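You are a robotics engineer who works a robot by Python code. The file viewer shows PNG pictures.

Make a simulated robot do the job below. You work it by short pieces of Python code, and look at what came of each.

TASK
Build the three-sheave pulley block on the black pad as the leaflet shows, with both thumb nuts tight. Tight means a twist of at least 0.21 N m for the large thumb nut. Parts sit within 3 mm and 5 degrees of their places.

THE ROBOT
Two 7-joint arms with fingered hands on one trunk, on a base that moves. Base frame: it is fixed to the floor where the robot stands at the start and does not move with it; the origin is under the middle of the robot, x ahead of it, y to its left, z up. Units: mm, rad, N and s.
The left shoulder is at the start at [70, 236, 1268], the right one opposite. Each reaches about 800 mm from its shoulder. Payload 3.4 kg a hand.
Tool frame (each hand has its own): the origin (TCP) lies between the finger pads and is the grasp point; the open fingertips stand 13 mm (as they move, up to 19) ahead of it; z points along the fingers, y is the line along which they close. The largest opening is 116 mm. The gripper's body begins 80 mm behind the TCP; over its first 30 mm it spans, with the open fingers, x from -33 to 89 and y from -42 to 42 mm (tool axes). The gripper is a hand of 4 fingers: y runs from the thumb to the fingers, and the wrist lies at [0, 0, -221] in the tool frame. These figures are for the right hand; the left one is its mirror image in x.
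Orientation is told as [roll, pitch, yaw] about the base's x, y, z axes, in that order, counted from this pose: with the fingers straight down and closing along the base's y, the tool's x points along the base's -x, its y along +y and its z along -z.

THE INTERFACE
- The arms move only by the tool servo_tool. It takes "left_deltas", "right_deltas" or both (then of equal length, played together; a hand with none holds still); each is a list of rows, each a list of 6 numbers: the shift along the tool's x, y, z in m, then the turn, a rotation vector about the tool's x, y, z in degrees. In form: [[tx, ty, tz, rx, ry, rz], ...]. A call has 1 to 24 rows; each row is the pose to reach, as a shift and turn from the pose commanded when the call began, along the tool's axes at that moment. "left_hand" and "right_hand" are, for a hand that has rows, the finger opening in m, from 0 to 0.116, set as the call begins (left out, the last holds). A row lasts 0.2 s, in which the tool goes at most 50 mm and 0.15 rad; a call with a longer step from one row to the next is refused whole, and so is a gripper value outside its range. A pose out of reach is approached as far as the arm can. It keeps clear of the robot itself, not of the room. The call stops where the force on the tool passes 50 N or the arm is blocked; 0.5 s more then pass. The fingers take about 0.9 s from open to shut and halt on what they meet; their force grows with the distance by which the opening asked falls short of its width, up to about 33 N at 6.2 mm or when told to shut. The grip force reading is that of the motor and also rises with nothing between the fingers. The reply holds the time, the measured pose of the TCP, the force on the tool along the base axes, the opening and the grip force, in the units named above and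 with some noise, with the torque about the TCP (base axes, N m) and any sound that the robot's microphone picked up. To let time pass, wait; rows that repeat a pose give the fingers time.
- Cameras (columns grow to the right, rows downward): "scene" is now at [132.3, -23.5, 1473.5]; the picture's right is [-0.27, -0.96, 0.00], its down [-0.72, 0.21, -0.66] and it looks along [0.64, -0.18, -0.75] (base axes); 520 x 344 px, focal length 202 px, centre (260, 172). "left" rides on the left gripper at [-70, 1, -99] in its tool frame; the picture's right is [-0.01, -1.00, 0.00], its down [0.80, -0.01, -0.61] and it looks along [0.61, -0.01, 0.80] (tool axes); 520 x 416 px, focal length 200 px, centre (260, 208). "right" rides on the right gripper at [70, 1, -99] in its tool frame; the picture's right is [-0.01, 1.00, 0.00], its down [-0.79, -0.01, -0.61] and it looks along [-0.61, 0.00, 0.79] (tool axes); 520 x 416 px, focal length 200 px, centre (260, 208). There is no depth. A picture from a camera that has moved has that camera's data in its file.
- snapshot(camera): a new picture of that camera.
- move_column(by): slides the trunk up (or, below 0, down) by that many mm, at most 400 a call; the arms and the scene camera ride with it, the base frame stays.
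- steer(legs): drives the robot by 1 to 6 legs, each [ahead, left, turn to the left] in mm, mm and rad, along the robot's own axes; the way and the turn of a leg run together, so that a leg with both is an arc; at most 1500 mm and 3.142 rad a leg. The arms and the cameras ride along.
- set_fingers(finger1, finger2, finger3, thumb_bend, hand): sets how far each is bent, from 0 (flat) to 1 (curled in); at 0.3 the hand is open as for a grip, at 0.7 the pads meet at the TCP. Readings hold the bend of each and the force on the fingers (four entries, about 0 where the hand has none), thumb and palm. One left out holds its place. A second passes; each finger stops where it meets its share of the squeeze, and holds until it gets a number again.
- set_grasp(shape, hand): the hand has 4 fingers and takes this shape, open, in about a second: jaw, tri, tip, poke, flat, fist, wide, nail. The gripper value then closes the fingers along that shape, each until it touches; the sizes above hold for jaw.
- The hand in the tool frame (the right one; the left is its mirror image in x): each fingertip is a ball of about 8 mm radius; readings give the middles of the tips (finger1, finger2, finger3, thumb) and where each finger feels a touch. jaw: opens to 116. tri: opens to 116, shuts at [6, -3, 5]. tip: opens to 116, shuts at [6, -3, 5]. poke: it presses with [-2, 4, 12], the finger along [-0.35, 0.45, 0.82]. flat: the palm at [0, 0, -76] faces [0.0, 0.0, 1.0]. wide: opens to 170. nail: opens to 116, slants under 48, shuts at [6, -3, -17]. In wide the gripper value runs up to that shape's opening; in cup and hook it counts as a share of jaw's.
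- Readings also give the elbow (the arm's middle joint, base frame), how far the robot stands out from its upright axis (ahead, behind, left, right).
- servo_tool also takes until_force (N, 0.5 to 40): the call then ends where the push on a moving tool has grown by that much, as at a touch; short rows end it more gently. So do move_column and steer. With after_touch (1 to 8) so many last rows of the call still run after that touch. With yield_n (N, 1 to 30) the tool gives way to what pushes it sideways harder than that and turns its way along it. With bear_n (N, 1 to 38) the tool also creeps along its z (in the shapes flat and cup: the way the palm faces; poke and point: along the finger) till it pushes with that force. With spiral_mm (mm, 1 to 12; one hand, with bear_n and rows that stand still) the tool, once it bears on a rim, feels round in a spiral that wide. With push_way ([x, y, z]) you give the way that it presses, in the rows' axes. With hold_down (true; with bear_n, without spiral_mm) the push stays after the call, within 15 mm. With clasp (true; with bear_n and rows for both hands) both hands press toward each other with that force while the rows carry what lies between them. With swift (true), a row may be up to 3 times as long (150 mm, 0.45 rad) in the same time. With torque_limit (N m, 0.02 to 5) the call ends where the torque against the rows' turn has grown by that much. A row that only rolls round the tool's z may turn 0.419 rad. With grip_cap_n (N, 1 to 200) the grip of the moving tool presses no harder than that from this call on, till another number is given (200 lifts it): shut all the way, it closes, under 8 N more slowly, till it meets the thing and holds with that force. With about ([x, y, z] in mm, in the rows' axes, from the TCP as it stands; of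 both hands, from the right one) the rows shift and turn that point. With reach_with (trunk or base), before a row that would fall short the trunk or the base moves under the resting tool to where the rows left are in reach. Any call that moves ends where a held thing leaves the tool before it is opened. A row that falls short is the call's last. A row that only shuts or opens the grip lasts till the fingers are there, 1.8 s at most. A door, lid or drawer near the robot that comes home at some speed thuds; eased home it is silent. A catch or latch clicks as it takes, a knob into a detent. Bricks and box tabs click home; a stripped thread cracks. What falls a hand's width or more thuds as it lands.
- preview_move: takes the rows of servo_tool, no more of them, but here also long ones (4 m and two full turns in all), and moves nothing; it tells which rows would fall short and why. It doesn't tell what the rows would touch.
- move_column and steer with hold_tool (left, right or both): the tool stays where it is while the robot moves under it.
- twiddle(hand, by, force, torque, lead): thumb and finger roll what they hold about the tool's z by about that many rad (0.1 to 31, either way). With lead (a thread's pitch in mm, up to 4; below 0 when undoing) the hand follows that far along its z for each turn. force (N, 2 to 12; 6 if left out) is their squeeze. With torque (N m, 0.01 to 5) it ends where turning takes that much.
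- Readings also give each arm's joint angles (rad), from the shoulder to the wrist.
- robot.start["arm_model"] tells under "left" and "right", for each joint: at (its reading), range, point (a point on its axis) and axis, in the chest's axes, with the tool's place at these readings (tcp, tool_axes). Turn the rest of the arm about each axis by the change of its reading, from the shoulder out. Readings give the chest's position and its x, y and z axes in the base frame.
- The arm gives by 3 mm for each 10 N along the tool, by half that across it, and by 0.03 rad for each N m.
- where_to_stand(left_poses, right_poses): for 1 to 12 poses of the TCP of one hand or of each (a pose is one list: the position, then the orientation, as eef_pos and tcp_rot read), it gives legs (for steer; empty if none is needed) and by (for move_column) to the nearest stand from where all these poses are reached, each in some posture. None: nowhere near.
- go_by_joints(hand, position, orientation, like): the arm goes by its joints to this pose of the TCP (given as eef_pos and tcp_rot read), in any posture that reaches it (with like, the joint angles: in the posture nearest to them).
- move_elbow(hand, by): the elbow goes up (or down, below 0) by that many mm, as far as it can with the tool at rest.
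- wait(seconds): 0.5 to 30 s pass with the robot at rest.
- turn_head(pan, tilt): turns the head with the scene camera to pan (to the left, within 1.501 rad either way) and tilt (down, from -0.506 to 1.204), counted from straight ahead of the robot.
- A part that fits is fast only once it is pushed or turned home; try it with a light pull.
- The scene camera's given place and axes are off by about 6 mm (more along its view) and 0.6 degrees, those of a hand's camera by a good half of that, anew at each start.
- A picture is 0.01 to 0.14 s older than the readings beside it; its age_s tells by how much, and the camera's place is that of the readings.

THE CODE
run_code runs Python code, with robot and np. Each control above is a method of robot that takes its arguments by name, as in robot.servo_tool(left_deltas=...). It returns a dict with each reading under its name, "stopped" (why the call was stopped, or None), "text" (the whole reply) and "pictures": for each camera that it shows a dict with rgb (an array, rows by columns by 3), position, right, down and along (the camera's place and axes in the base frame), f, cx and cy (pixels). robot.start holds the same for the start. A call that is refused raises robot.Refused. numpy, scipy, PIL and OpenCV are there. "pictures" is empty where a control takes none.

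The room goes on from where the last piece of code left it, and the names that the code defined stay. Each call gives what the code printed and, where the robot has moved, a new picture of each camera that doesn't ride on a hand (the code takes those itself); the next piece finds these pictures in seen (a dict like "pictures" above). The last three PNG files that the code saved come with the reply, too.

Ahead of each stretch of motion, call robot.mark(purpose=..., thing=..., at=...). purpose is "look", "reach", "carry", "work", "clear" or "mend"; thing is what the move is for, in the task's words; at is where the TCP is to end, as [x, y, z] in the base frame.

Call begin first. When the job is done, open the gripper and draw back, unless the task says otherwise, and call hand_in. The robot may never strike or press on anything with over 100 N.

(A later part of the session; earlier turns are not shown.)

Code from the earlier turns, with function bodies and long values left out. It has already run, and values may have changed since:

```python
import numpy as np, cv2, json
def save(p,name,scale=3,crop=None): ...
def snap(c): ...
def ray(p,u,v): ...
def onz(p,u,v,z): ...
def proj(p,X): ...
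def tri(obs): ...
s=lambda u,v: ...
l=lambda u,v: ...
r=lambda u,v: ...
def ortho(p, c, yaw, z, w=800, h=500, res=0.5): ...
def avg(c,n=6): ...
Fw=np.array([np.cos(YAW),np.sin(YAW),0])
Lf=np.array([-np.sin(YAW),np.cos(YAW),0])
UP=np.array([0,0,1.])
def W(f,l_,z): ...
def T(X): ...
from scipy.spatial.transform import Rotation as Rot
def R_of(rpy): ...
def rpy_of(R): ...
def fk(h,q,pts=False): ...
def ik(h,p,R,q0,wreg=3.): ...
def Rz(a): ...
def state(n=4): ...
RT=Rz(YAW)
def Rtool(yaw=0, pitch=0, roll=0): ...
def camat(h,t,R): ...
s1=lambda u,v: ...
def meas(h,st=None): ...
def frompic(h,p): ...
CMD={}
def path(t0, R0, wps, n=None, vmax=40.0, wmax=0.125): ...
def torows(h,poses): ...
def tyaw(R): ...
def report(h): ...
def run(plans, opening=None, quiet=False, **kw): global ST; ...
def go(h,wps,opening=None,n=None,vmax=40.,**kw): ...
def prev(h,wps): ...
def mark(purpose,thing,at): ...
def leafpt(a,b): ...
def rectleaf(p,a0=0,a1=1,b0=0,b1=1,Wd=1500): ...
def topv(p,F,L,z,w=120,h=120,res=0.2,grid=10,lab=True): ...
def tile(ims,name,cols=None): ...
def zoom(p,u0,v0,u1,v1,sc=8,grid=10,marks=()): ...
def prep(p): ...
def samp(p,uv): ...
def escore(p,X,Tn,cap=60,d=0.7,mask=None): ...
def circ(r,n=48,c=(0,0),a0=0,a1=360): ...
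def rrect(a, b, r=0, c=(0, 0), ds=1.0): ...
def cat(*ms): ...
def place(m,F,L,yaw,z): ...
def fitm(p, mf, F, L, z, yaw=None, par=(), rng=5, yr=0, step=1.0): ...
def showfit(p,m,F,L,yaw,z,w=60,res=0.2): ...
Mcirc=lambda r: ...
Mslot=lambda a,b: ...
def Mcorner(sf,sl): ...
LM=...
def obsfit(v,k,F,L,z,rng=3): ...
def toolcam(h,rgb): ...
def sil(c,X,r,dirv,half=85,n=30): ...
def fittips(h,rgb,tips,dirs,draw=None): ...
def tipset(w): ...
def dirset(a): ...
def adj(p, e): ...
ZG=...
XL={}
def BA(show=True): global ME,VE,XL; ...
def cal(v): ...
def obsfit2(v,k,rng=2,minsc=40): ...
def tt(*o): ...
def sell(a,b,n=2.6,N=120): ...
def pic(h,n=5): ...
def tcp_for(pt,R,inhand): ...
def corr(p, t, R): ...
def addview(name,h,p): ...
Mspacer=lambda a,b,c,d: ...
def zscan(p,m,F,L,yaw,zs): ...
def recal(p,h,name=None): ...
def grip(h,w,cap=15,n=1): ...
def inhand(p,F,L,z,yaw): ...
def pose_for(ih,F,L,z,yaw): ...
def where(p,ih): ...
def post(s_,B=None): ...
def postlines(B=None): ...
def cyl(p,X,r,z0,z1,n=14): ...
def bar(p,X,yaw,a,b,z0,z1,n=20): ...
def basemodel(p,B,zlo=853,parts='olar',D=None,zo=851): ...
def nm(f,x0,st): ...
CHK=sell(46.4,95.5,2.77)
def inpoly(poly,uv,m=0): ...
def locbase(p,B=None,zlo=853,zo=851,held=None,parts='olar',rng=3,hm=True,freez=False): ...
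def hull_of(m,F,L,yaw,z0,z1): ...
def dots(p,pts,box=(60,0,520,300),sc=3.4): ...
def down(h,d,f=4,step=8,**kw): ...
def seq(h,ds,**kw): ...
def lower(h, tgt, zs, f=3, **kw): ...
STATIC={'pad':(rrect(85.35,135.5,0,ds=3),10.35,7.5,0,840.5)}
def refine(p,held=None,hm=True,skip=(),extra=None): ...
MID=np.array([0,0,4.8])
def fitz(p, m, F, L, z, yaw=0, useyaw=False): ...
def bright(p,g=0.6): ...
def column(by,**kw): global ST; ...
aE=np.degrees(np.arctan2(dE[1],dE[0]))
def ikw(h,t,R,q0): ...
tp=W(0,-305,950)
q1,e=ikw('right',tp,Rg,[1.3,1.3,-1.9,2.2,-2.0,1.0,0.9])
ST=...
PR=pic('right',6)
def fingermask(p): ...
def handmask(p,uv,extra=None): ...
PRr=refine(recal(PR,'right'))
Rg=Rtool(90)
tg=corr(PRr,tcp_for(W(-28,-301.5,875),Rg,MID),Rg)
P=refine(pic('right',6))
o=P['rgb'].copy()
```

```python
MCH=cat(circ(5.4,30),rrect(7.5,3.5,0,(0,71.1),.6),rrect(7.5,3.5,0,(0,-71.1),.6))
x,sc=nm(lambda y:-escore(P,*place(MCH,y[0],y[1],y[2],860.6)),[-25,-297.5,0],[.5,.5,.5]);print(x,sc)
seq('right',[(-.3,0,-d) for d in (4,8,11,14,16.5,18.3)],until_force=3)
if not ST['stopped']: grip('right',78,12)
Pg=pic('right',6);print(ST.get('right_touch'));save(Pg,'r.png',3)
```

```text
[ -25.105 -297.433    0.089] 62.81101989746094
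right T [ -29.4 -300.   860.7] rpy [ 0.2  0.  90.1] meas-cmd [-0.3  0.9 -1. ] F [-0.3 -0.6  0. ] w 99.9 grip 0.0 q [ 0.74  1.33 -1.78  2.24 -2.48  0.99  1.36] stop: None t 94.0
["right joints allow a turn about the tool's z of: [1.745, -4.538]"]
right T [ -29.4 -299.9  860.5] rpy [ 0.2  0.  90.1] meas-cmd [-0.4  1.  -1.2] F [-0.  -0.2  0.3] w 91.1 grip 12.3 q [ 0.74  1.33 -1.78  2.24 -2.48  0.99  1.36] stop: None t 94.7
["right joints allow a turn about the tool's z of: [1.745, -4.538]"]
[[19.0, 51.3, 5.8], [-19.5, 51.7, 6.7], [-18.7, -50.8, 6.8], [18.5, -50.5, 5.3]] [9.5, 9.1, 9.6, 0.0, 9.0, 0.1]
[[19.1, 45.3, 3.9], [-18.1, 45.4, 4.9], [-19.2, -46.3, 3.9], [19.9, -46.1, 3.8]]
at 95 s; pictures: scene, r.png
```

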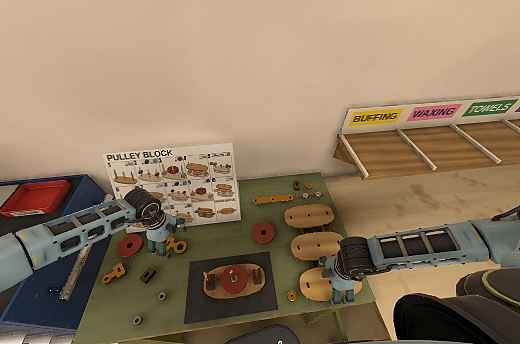

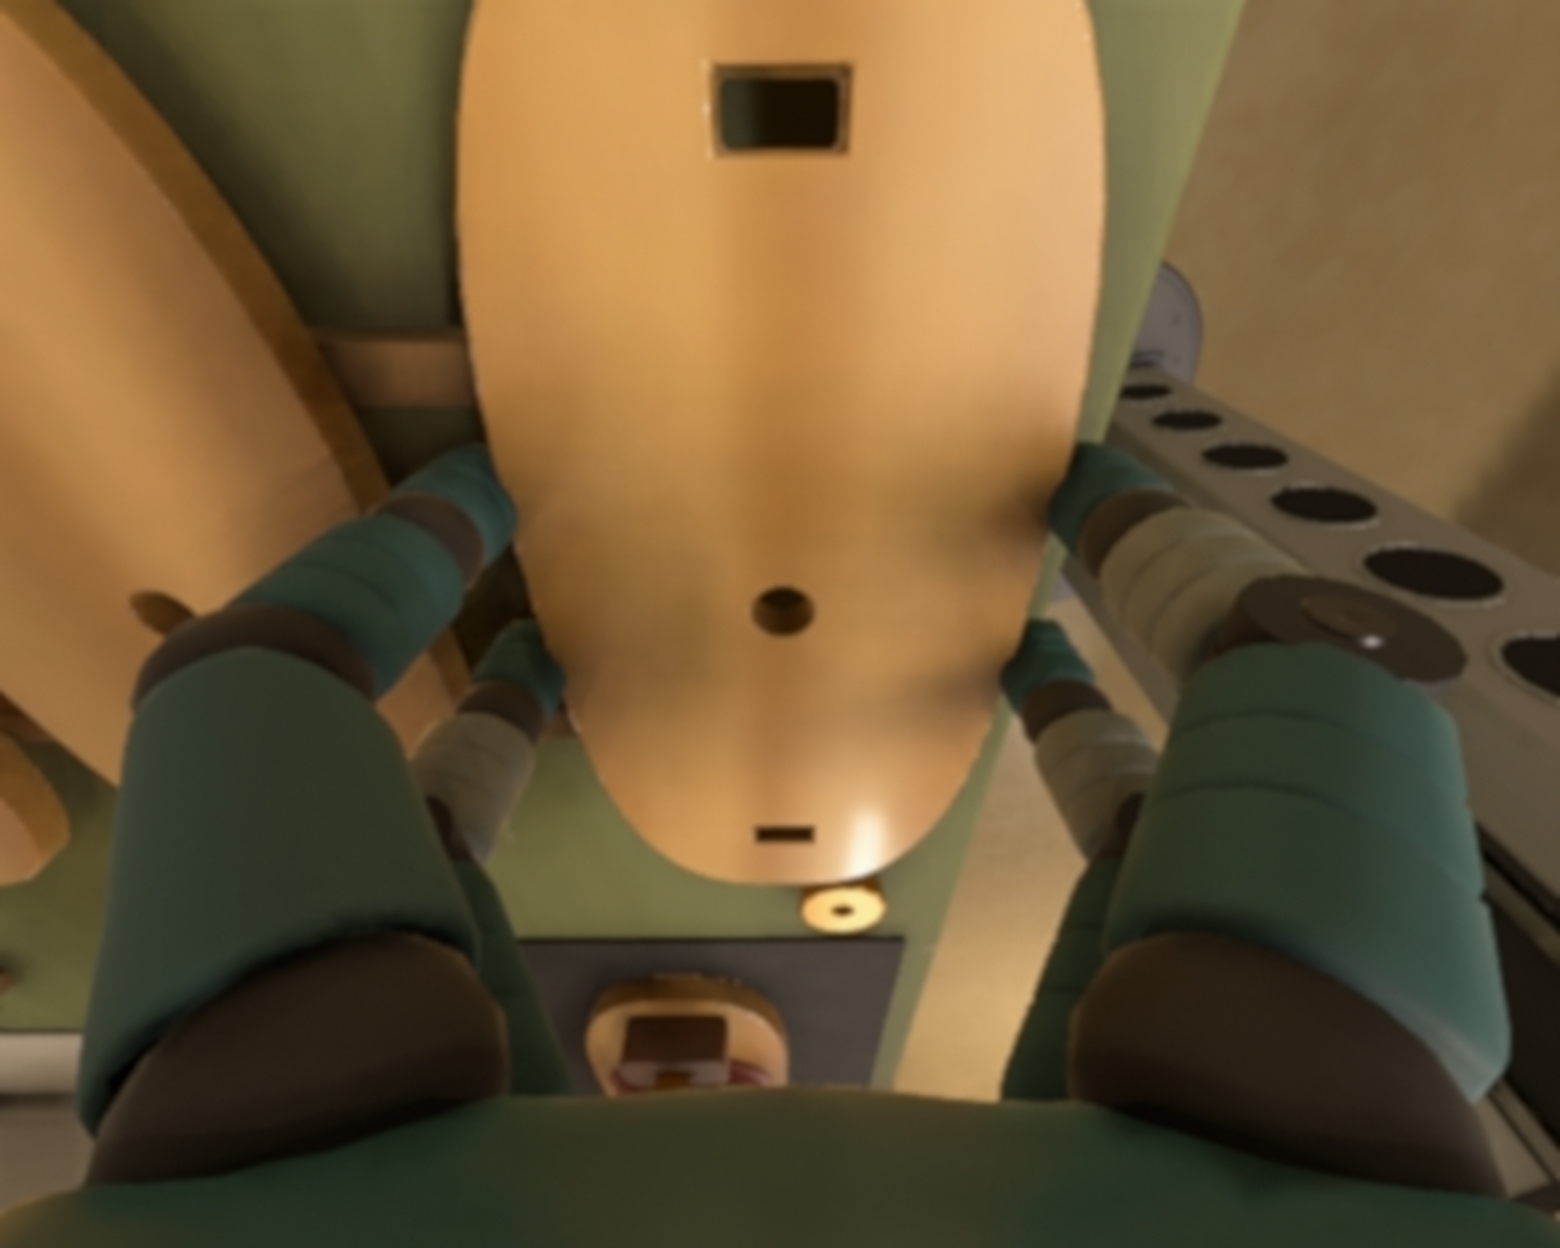

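```python
del STATIC['c1']
def fit6(p,m,x0,ok=None,d=.7,free=(0,1,2,3,4,5)):
    # x: F,L,z,yaw,roll(about F),pitch(about L)
    x0=np.array(x0,float);P3_=np.c_[m[0],np.zeros(len(m[0]))];D3=np.c_[m[1],np.zeros(len(m[0]))];free=list(free)
    def mod(x):
        R=RT@Rot.from_euler('xyz',[x[4],x[5],x[3]],degrees=True).as_matrix();return W(*x[:3])+P3_@R.T,D3@R.T
    if ok is None: ok=handmask(p,proj(p,mod(x0)[0]))
    def f(y):
        x=x0.copy();x[free]=y;X,Tn=mod(x);return -escore(p,X[ok],Tn[ok],d=d)
    y,sc=nm(f,x0[free],np.array([.6,.6,.6,.4,.4,.4])[free]);y,sc=nm(f,y,np.array([.3,.3,.3,.2,.2,.2])[free]);x=x0.copy();x[free]=y
    print('fit6',x.round(2),round(sc),ok.sum());return x,mod(x)[0][ok]
CHK2=sell(46.2,95.1,2.75,200)
MCHO=cat(circ(5.4,30),rrect(7.9,3.9,0,(0,71.1),.6),rrect(7.9,3.9,0,(0,-71.1),.6),CHK2)
t_=T(Pg['t']);g0=[t_[0]+.4,t_[1]+3.8,t_[2]+0.3,0,0,0]
x,sc=fitm(Pg,lambda:MCHO,*g0[:3],0,rng=2);print(x,sc)
x6,pts=fit6(Pg,MCHO,[x[0],x[1],g0[2],x[2],0,0])
x4,pts=fit6(Pg,MCHO,[x[0],x[1],g0[2],x[2],0,0],free=(0,1,2,3))
print(t_,fitm(Pg,Mslot,x4[0],x4[1]-71.1,x4[2],0,(7.9,3.9),rng=0),fitm(Pg,Mslot,x4[0],x4[1]-71.1,x4[2],0,(6.9,3.),rng=0))
dots(Pg,pts,(100,0,420,320),4.5).save('r.png')
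```

```text
[ -28.861 -296.838   -0.144] 43.42966842651367
fit6 [ -28.76 -296.8   861.57   -0.06    0.41   -0.68] 58 311
fit6 [ -28.64 -296.62  861.8    -0.08    0.      0.  ] 57 311
[ -28.787 -299.911  862.749] (array([ -28.859, -368.006,   -0.458,    7.909,    3.723]), np.float64(57.72826385498047)) (array([ -28.561, -367.391,   -0.336,    6.66 ,    3.099]), np.float64(51.88786315917969))
at 95 s; pictures: r.png
```

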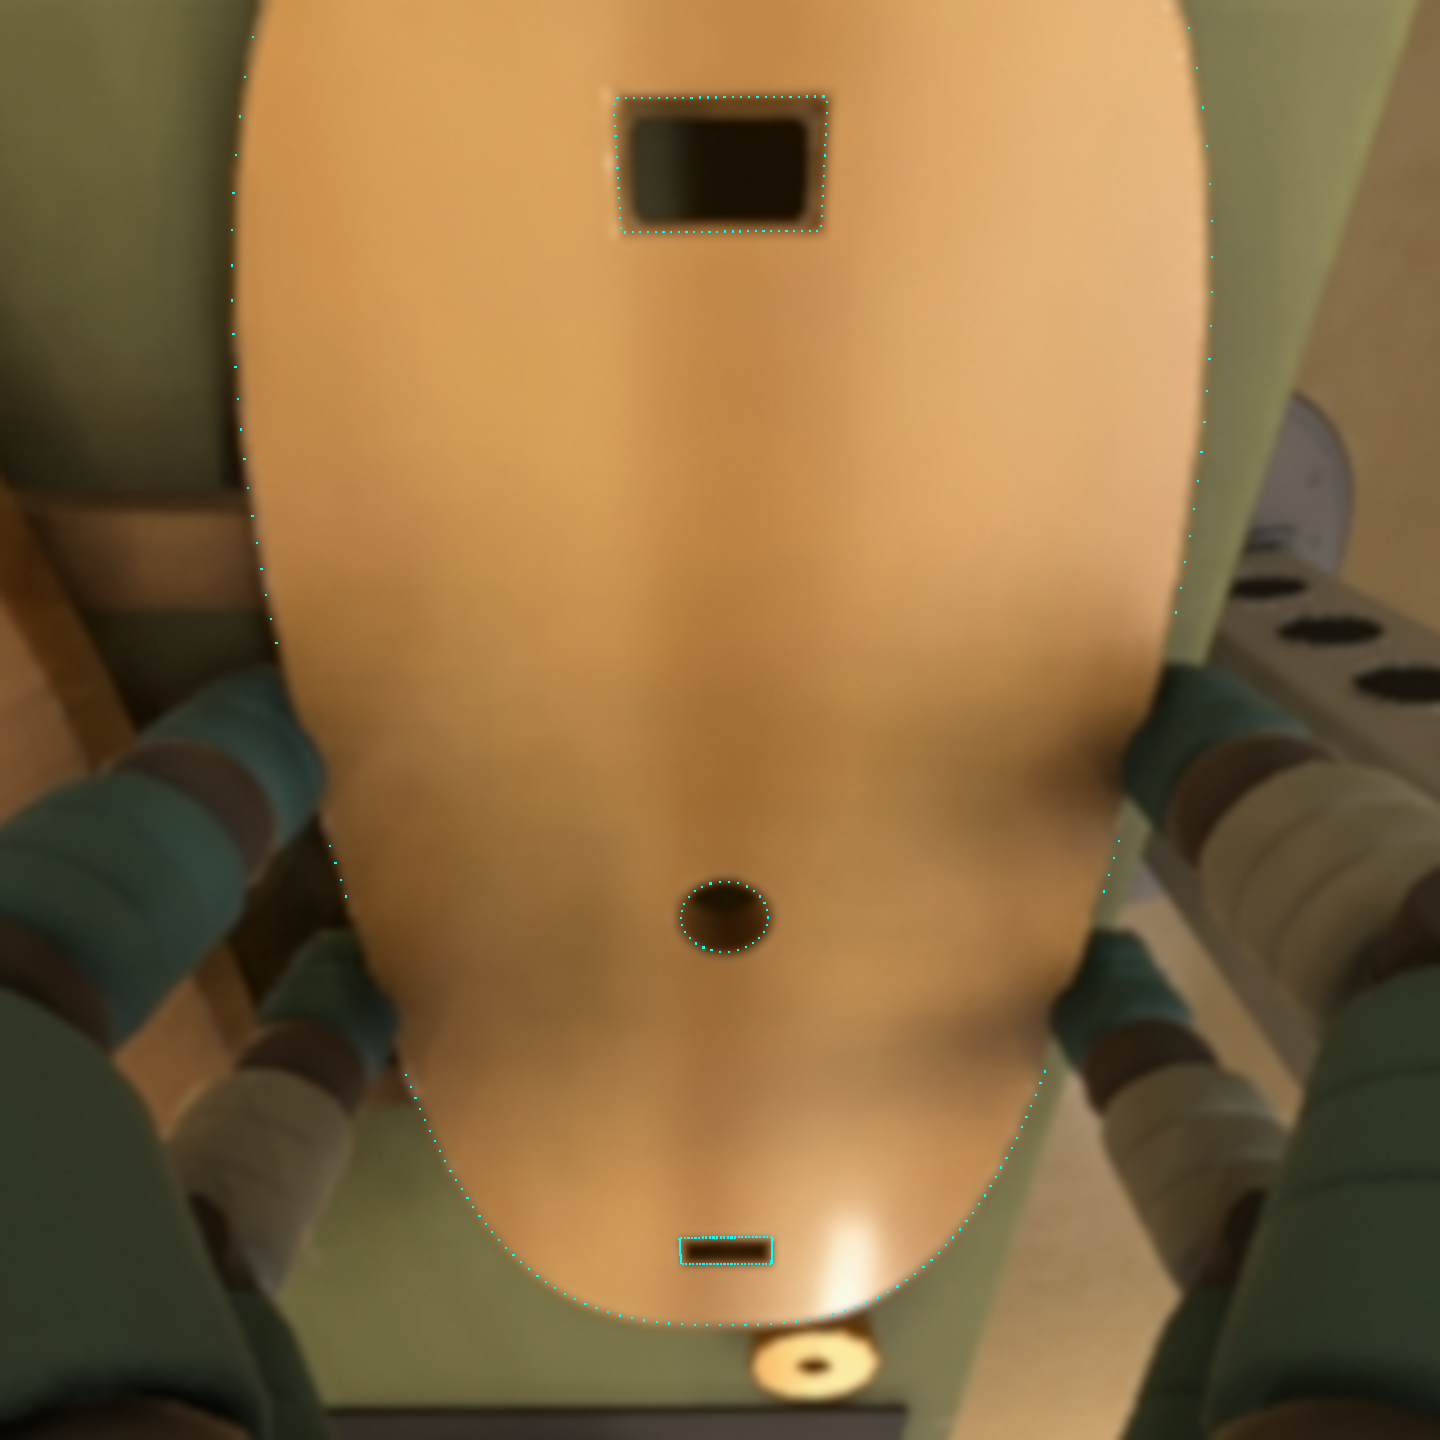

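```python
IHR=inhand(Pg,x4[0],x4[1],x4[2],x4[3]);print(IHR[0])
BASE=np.array([17.6,-4.6,-0.82]);R=CMD['right'][1];t0=CMD['right'][0]
OFFR=RT@np.array([0.9,-0.5,-0.5])  # tool minus command, from the refined pictures
tq,Rq=pose_for(IHR,*BASE[:2],975,BASE[2]);t3=(tq-OFFR,Pg['cmd'][1]@Pg['R'].T@Rq)
wps=[(t0+25*UP+2*Fw,R),(W(0,-262,955),R),(W(17,-185,986),t3[1]),(t3[0]+8*UP-45*Lf,t3[1]),t3]
r_=prev('right',wps)
assert 'every row' in r_['text']
mark('carry','cheek',pose_for(IHR,*BASE[:2],877.2,BASE[2])[0])
go('right',wps)
P=pic('right',8);X,e=where(P,IHR);print(X,e,ST['right_finger forces'])
hl=hull_of(CHK,*X[:2],e[2],X[2]-10,X[2]);P=refine(P,held=hl);X,e=where(P,IHR);print(X,e)
x4,pts=fit6(P,MCHO,[*X,e[2],0,0],free=(0,1,2,3))
tile([zoom(P,0,0,520,416,2.2,0),zoom(bright(P),228,10,292,62,11,5,[place(circ(2.7),*post(-1),0,958.5)[0]])],'r.png',1)
```

```text
[-3.286 -0.152  0.949]
every row is in reach
right fingertips at the last pose, as now bent (base frame): [[544.0, -91.0, 970.0], [559.0, -56.0, 970.0], [653.0, -95.0, 970.0], [639.0, -130.0, 971.0]]
right T [ 16.2  -6.7 975. ] rpy [-0.   0.1 89.4] meas-cmd [-0.3  0.7 -1.4] F [-0.6 -0.3 -0.2] w 90.9 grip 12.0 q [ 1.03  0.33 -1.57  1.95 -2.11  1.6   1.77] stop: None t 98.3
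["right joints allow a turn about the tool's z of: [1.571, -4.887]"]
[ 16.829  -2.62  974.008] [ 0.004 -0.045 -0.708] [10.0, 9.0, 10.2, 0.1, 9.0, 0.0]
refine [-0.26 -0.11  0.34] 41 51 tool [ 16.4  -6.  975.3] tool-cmd [-0.1  1.4 -1.2]
[ 16.573  -2.725 974.348] [ 0.004 -0.045 -0.708]
fit6 [ 16.66  -2.92 974.46  -0.61   0.     0.  ] 44 314
at 98 s; pictures: scene, r.png
```

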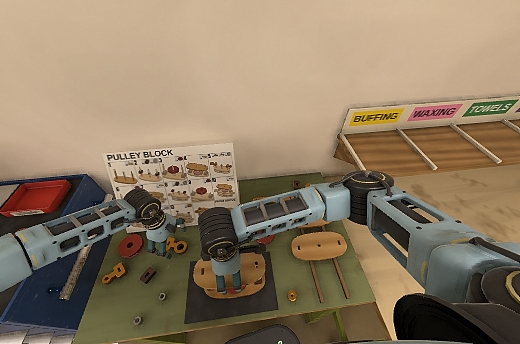

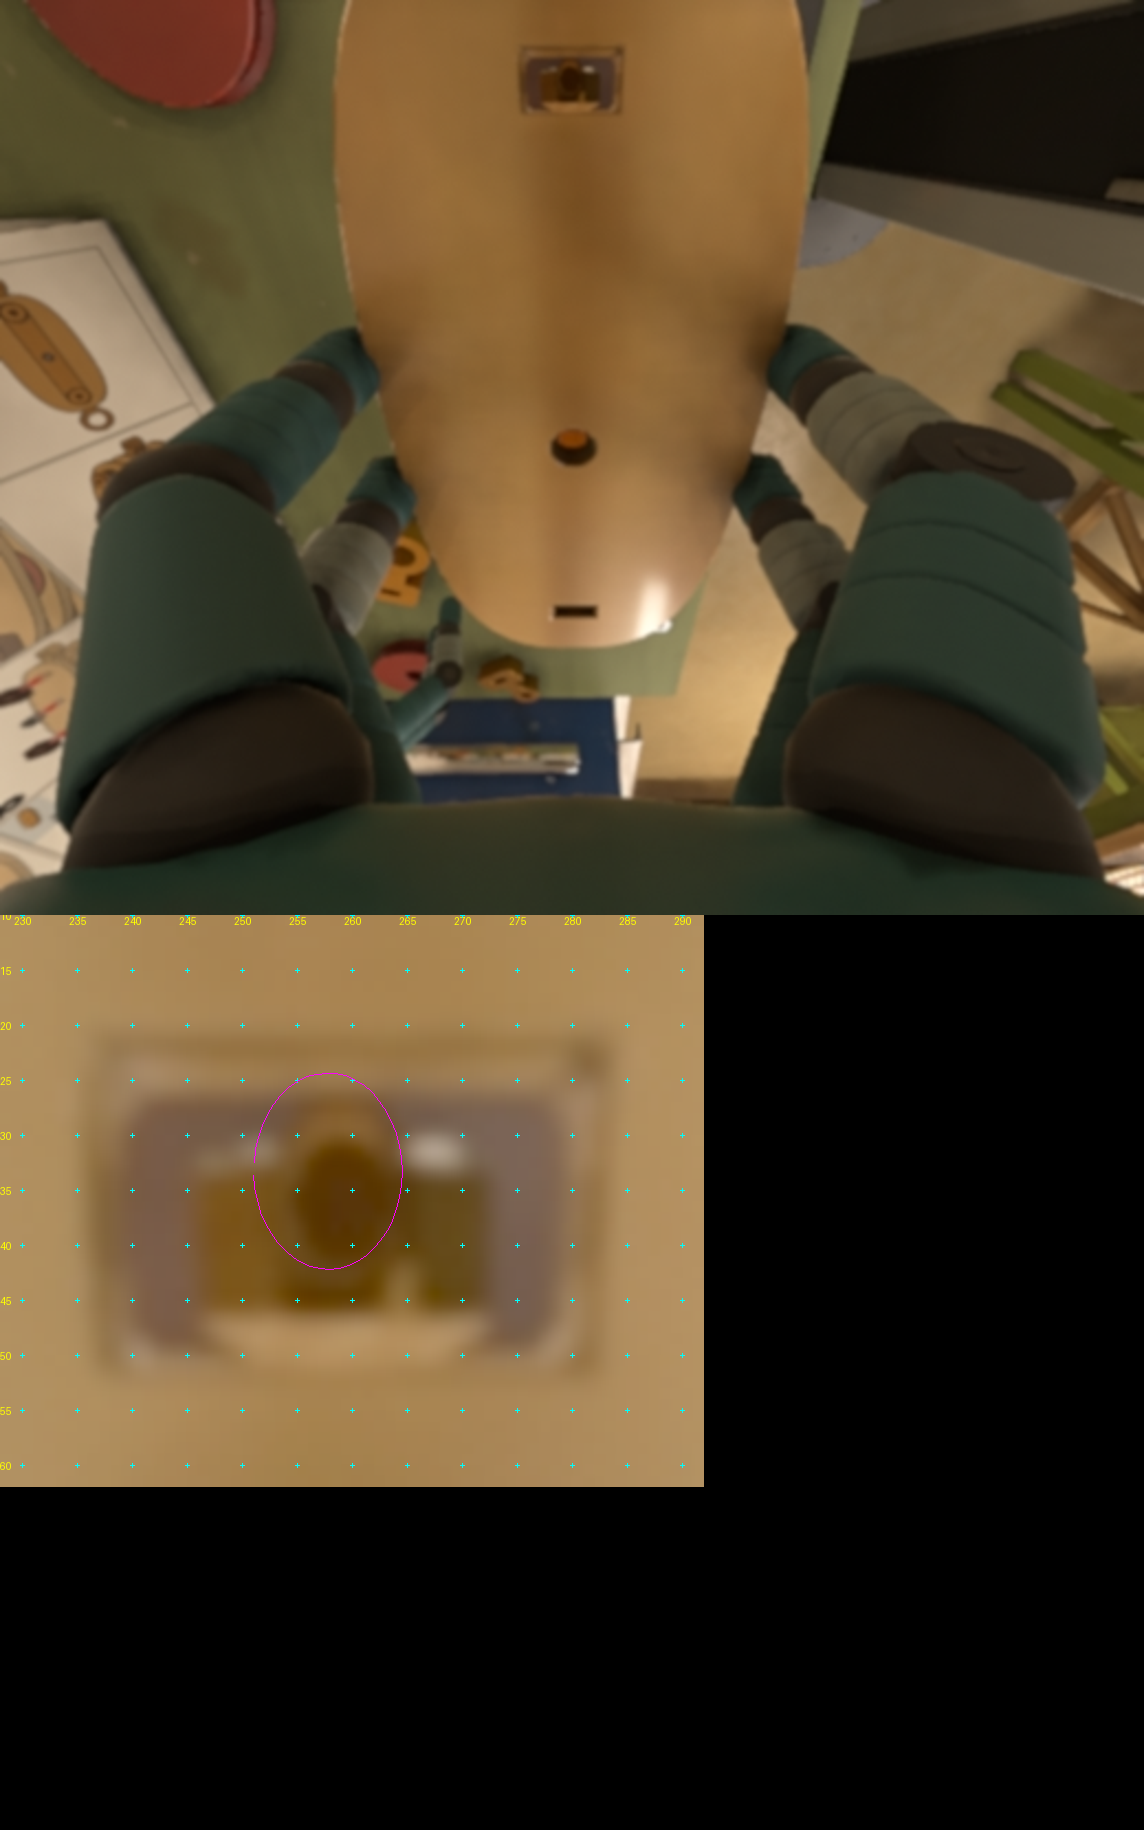

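```python
def slotoff(P,ztop,tipuv,botuv):
    a=T(onz(P,*tipuv,958.5));b=T(onz(P,*botuv,ztop-10));print('tip',a,'slot bottom',b,'move by',(a-b)[:2]);return (a-b)[:2]
d=slotoff(P,x4[2],(259.3,35.8),(259.3,38.4))
a=np.radians(x4[3]);print('slot by fit',x4[0]+71.1*np.sin(a),x4[1]-71.1*np.cos(a))
print('tipfit',nm(lambda y:-escore(P,*place(circ(1.7,24),y[0],y[1],0,958.5)),T(onz(P,259.3,35.8,958.5))[:2],[.2,.2]))
print('bar',T(onz(P,259.2,39.5,927)))
```

```text
tip [ 16.001 -75.077 958.5  ] slot bottom [ 16.013 -73.977 964.457] move by [-0.012 -1.1  ]
slot by fit 15.907160025629985 -74.0147310009911
tipfit (array([ 16.085, -75.038]), np.float64(28.917264938354492))
bar [ 16.109 -75.42  927.   ]
at 98 s; pictures: none, as the robot has not moved
```

```python
def lower2(h,dxy,zs,dyaw=0,pivot=None,f=3,**kw):
    t,R=CMD[h];Q=Rz(np.radians(dyaw))
    t2=t if pivot is None else pivot+Q@(t-pivot)
    t2=t2+RT@np.r_[dxy,0]
    return run({h:[(np.r_[t2[:2],t[2]-z],Q@R) for z in zs]},until_force=f,**kw)
lower2('right',(0.05,-1.2),[1.5,3.5,5,7,9,12,15,18,20.5],-0.15,CMD['right'][0]-68*Lf)
P2=pic('right',8);X,e=where(P2,IHR);print(X,e)
tile([zoom(bright(P2),228,10,292,62,11,5),zoom(bright(P2),240,185,282,290,6,5)],'r.png')
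```

```text
right T [ 16.7  -8.7 955.7] rpy [ 0.1  0.1 88.9] meas-cmd [-0.  -0.1 -0.2] F [ 0.6  0.3 -0.9] w 90.6 grip 12.4 q [ 1.01  0.33 -1.6   1.92 -2.14  1.56  1.76] stop: None t 100.6
["right joints allow a turn about the tool's z of: [1.745, -4.887]"]
[ 16.983  -3.875 955.567] [-0.028  0.016 -1.137]
at 101 s; pictures: scene, r.png
```

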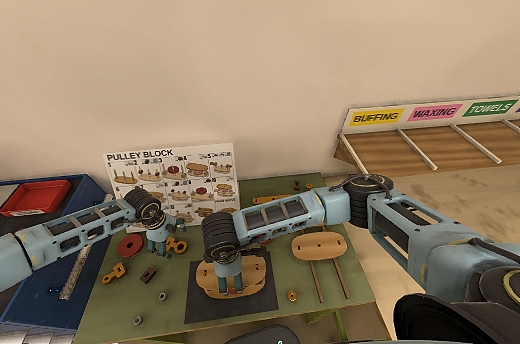

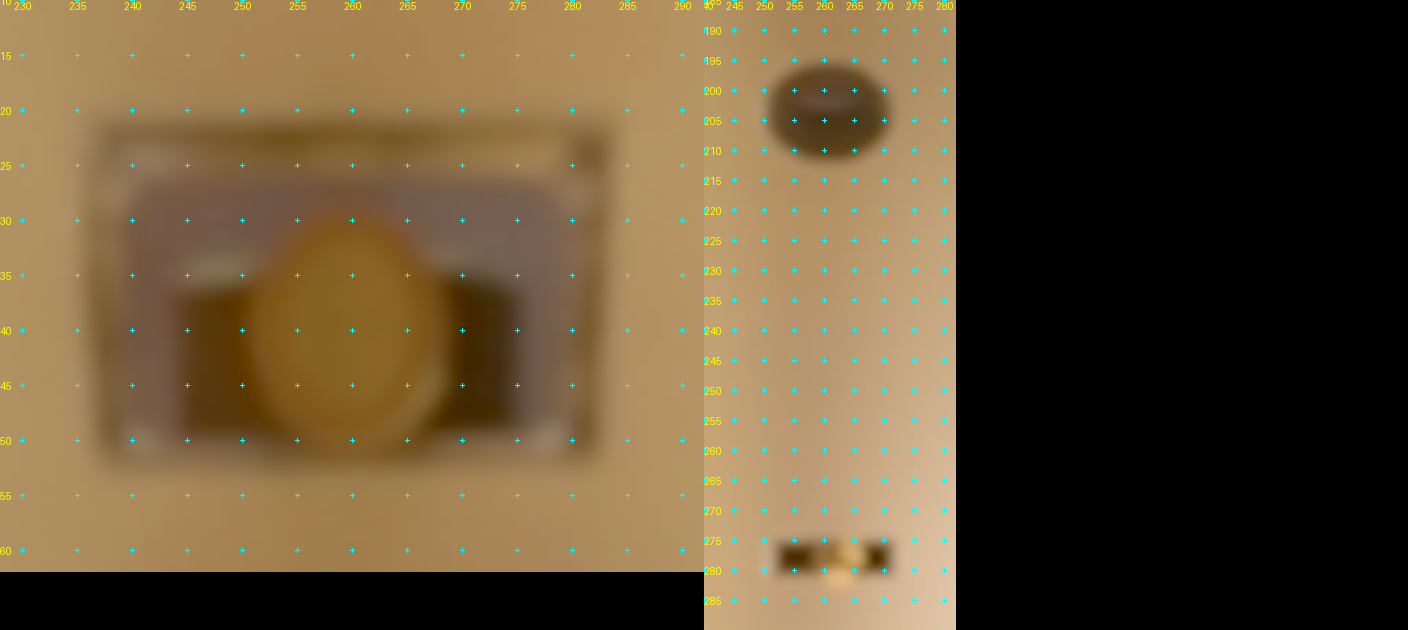

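```python
a=T(onz(P2,259.7,39.8,958.5));b=T(onz(P2,259.5,36.7,X[2]));c=T(onz(P2,259.4,38.2,X[2]-10));print(a,b,c)
lower2('right',(-0.05,0.6),[1.5,3,4.5,6,7.5,9,10.5,12,14,16,18,20,23],0.22,CMD['right'][0]-68*Lf)
print(ST['right_ft_torque'],ST['right_finger forces'])
P3=pic('right',8);X,e=where(P3,IHR);print(X,e)
tile([zoom(bright(P3),218,0,302,72,9,5),zoom(bright(P3),240,185,282,310,6,5)],'r.png')
```

```text
[ 15.766 -74.112 958.5  ] [ 15.807 -75.067 955.567] [ 15.843 -75.188 945.567]
right T [ 16.3  -8.1 933.6] rpy [ 0.1  0.  88.9] meas-cmd [-0.2 -0.2  0.7] F [-0.5  0.1 -0.9] w 90.6 grip 11.8 q [ 0.98  0.32 -1.63  1.87 -2.18  1.51  1.74] stop: None t 103.7
["right joints allow a turn about the tool's z of: [1.745, -4.887]"]
[-0.01, -0.04, -0.06] [10.1, 9.1, 10.3, 0.0, 9.0, 0.0]
[ 16.105  -4.049 932.081] [-0.016  0.018 -1.065]
at 104 s; pictures: scene, r.png
```

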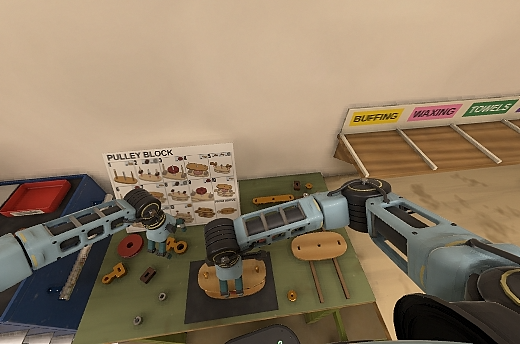

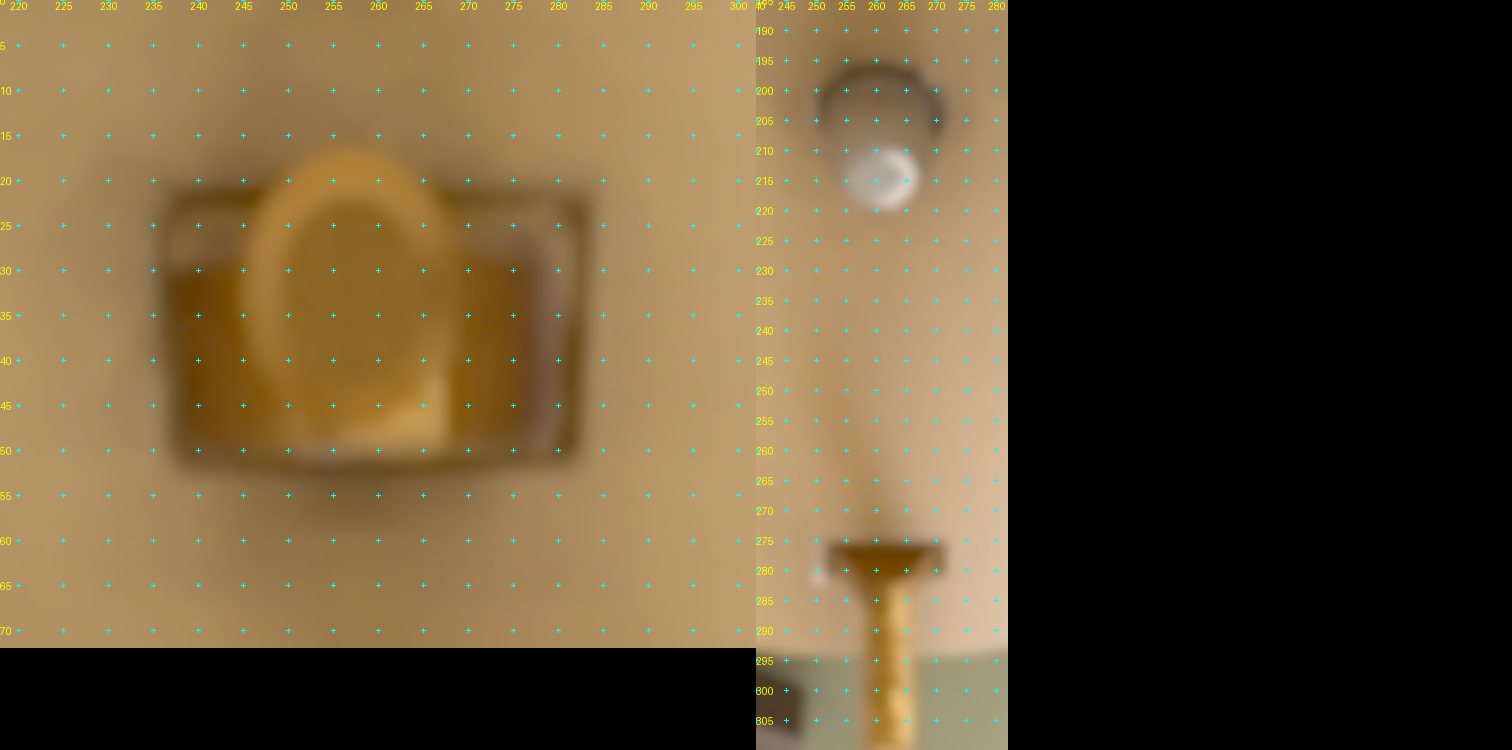

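```python
lower2('right',(0.4,0.2),[5,14,24,34,42,47,50,52,53.5,55,56.5],f=3.5)
print(ST['right_ft_torque'],ST['right_finger forces'])
P4=pic('right',5);X,e=where(P4,IHR);print(X,e);save(P4,'r.png',2.6)
```

```text
right T [ 16.3  -7.9 879.7] rpy [ 0.1  0.1 88.9] meas-cmd [0. 0. 0.] F [0.3 1.3 0.3] w 90.5 grip 12.2 q [ 0.91  0.3  -1.69  1.73 -2.26  1.4   1.7 ] stop: stopped in row 11 (right hand): the force on the tool changed by as much as was asked; the commanded pose now lies on the row's line, as far along as the tool got t 107.2
["right joints allow a turn about the tool's z of: [1.745, -4.887]", "stopped in row 11 (right hand): the force on the tool changed by as much as was asked; the commanded pose now lies on the row's line, as far along as the tool got"]
[-0.02, 0.06, 0.01] [10.1, 9.2, 10.5, 0.1, 9.2, 0.1]
[ 17.744  -3.633 879.198] [-0.003  0.035 -1.147]
at 107 s; pictures: scene, r.png
```

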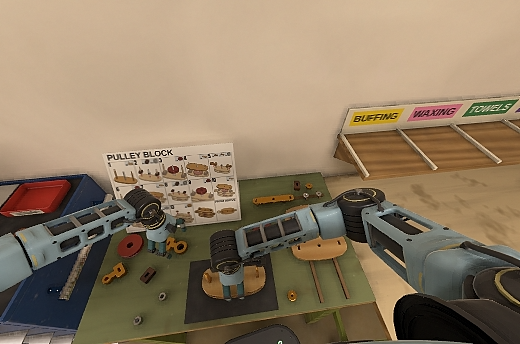

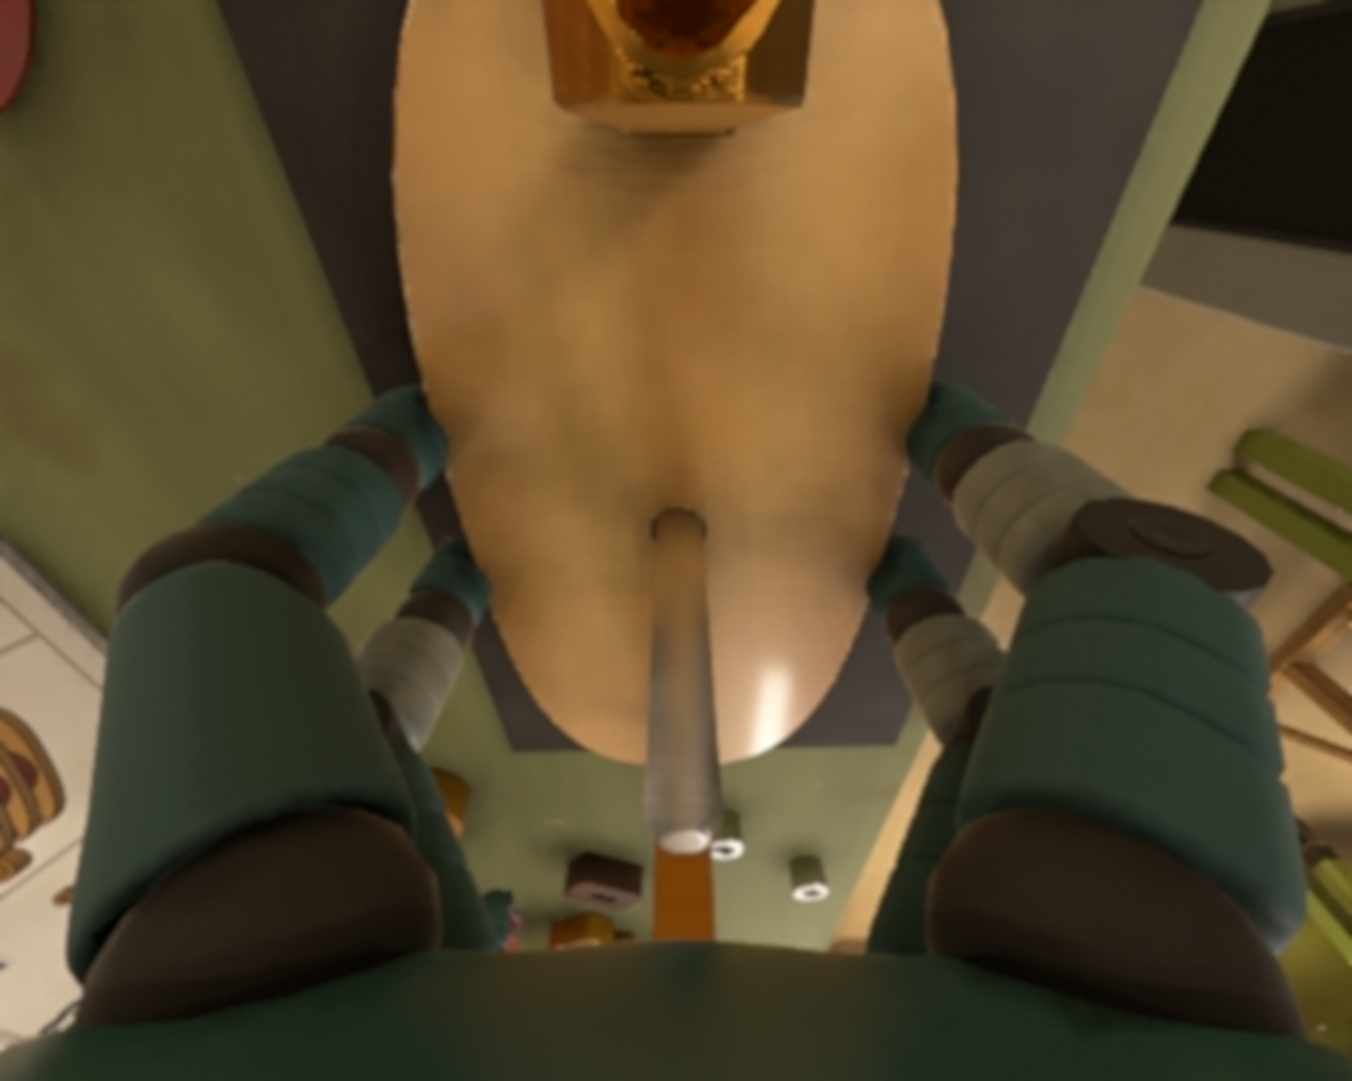

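```python
t,R=CMD['right'];mark('clear','cheek',t+100*UP)
run({'right':[(t,R)]},{'right':101},quiet=True)
PE=refine(pic('left'),skip=('E1','ring'))
def Meye(D,ro,ri): return cat(rrect(20.4,12.9,5),Mslot(7.5,3.4),circ(ri,36,(0,D)),circ(ro,44,(0,D),-35,215))
MEYE1=Meye(45.9,20.7,11.3)
xe,sc=fitm(PE,lambda:MEYE1,162.7,219.2,856.5,aE-90,rng=2);print(xe,sc)
xe6,pts=fit6(PE,MEYE1,[*xe[:2],856.5,xe[2],0,0],free=(0,1,2,3))
xe2,sc=fitm(PE,Meye,*xe[:2],856.5,xe[2],(45.9,20.7,11.3),rng=0);print(xe2,sc)
dots(PE,pts,(180,90,340,240),8).save('l.png')
```

```text
refine [ 1.86 -1.47  0.1 ] 52 111 tool [156.6 196.9 889.7] tool-cmd [ 2.8 -1.  -0.1]
[ 162.983  219.043 -203.081] 40.025081634521484
fit6 [ 163.07  219.53  857.74 -202.94    0.      0.  ] 41 258
[ 162.966  219.074 -203.1     46.143   20.935   11.671] 40.567848205566406
at 109 s; pictures: scene, l.png
```

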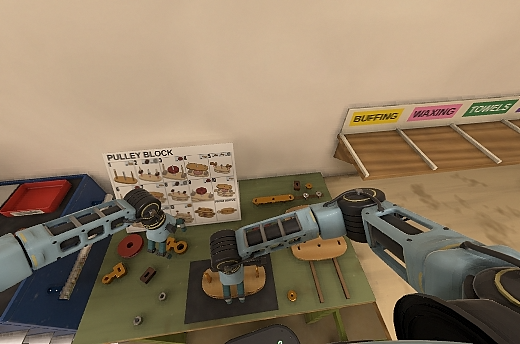

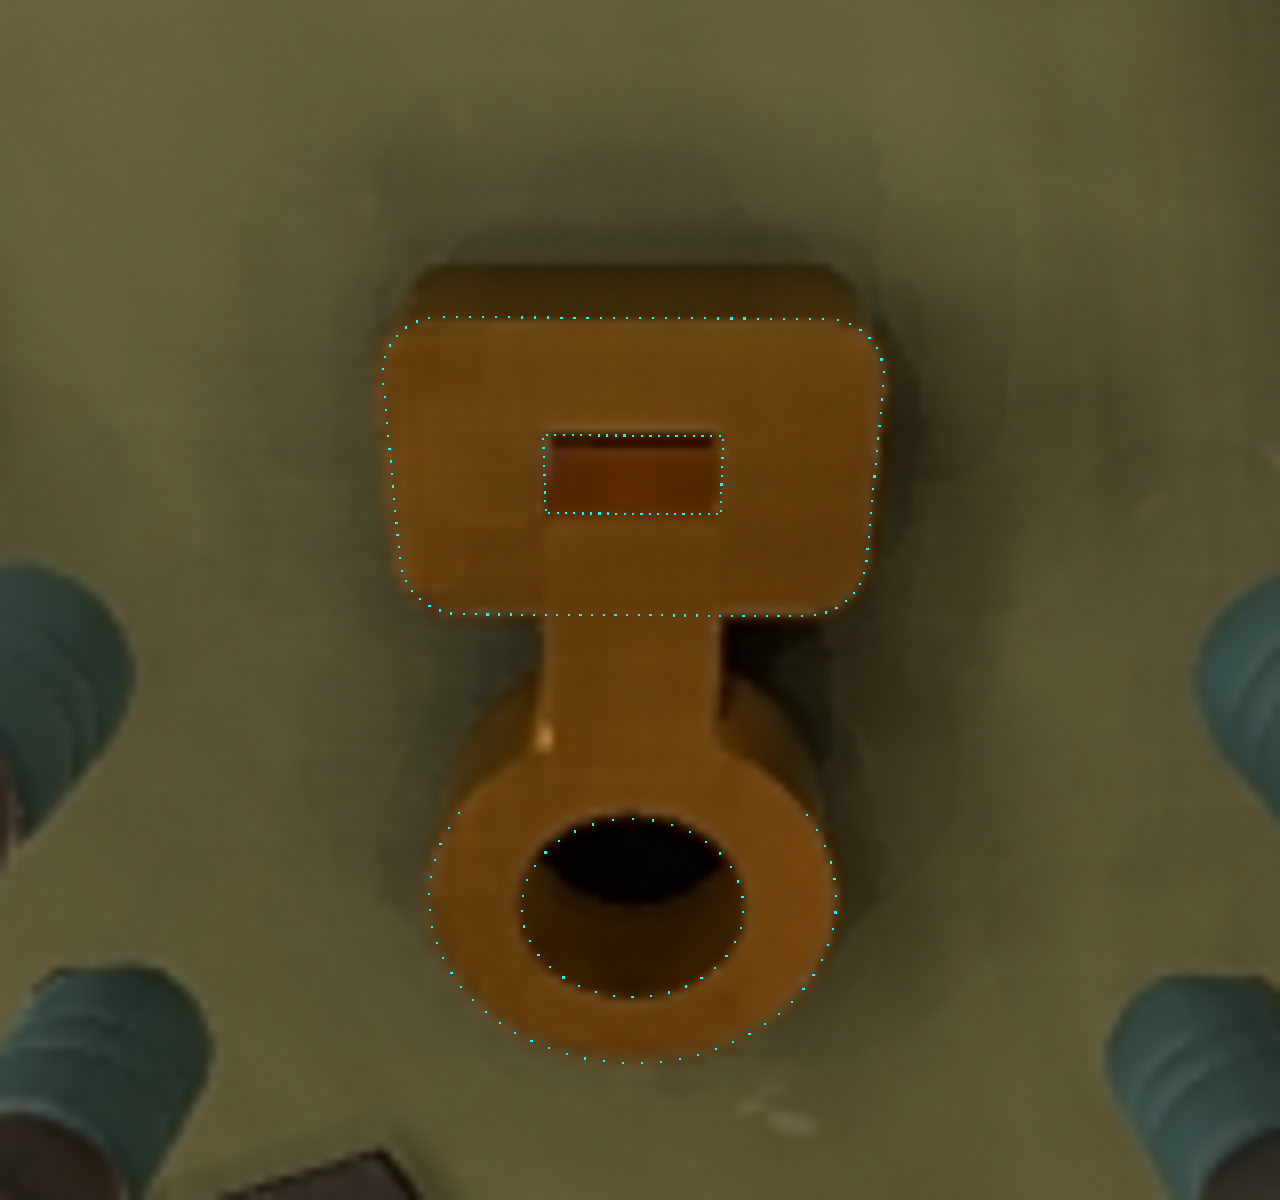

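```python
t,R=CMD['right'];Rr=Rtool(90)
tr=tcp_for(W(84.5,-301.5,876),Rr,MID)-OFFR
pr=path(t,R,[(t+70*UP,R),(t+108*UP-25*Lf+4*Fw,R),(W(50,-170,987),Rr),(W(80,-285,930),Rr),(tr,Rr)])
mark('reach','cheek',W(84.5,-301.5,860))
run({'right':pr})
a=np.radians(xe[2]+90);dE=np.array([np.cos(a),np.sin(a)]);Rg=Rtool(xe[2]+270)
tg=corr(PE,tcp_for(W(*(xe[:2]+24.5*dE),850.0),Rg,MID),Rg)
mark('reach','large eye',tg[0])
go('left',[tg],opening=56,n=6)
grip('left',28,13);print(ST.get('left_touch'))
del STATIC['E1'],STATIC['ring']
Pg=refine(pic('left'))
xe,sc=fitm(Pg,lambda:MEYE1,*xe[:2],856.5,xe[2],rng=2);print(xe,sc)
xe6,pts=fit6(Pg,MEYE1,[*xe[:2],856.5,xe[2],0,0],free=(0,1,2,3))
dots(Pg,pts,(160,100,360,270),7).save('l.png')
```

```text
right T [  85.8 -302.   880.1] rpy [-0.1  0.  90.1] meas-cmd [ 2.2 -1.  -1.2] F [ 0.8 -1.2  0.1] w 102.4 grip 0.0 q [ 0.9   1.22 -1.64  1.99 -2.12  1.05  1.06] stop: None t 112.3
["right joints allow a turn about the tool's z of: [1.92, -4.189]"]
left T [152.4 195.2 856.2] rpy [ 0.   0.2 67.2] meas-cmd [ 1.7 -2.3  1.3] F [ 0.2  0.7 -0.1] w 56.0 grip 0.0 q [ 1.13  0.61 -1.78  1.35 -1.85  1.05  0.31] stop: None t 113.9
["left joints allow a turn about the tool's z of: [3.316, -2.793]"]
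left T [153.1 194.5 855.4] rpy [ 0.   0.3 67.2] meas-cmd [ 2.4 -3.   0.5] F [-0.7 -0.3  1.1] w 38.0 grip 12.2 q [ 1.13  0.61 -1.78  1.35 -1.85  1.05  0.31] stop: None t 115.6
["left joints allow a turn about the tool's z of: [3.316, -2.793]"]
[[-19.6, 26.9, 4.2], [18.6, 26.2, 3.5], [19.3, -26.2, 4.0], [-18.5, -26.7, 4.1]] [11.4, 10.5, 10.5, 0.0, 11.3, 0.0]
[[-18.1, 20.6, 4.0], [21.1, 20.9, 4.0], [21.1, -20.7, 4.3], [-19.2, -20.8, 3.2]]
refine [-1.24 -1.01 -0.2 ] 55 107 tool [154.  194.5 855.5] tool-cmd [ 3.4 -3.   0.6]
[ 163.282  217.562 -202.937] 35.16913986206055
fit6 [ 163.41  218.24  857.68 -202.6     0.      0.  ] 36 207
at 116 s; pictures: scene, l.png
```

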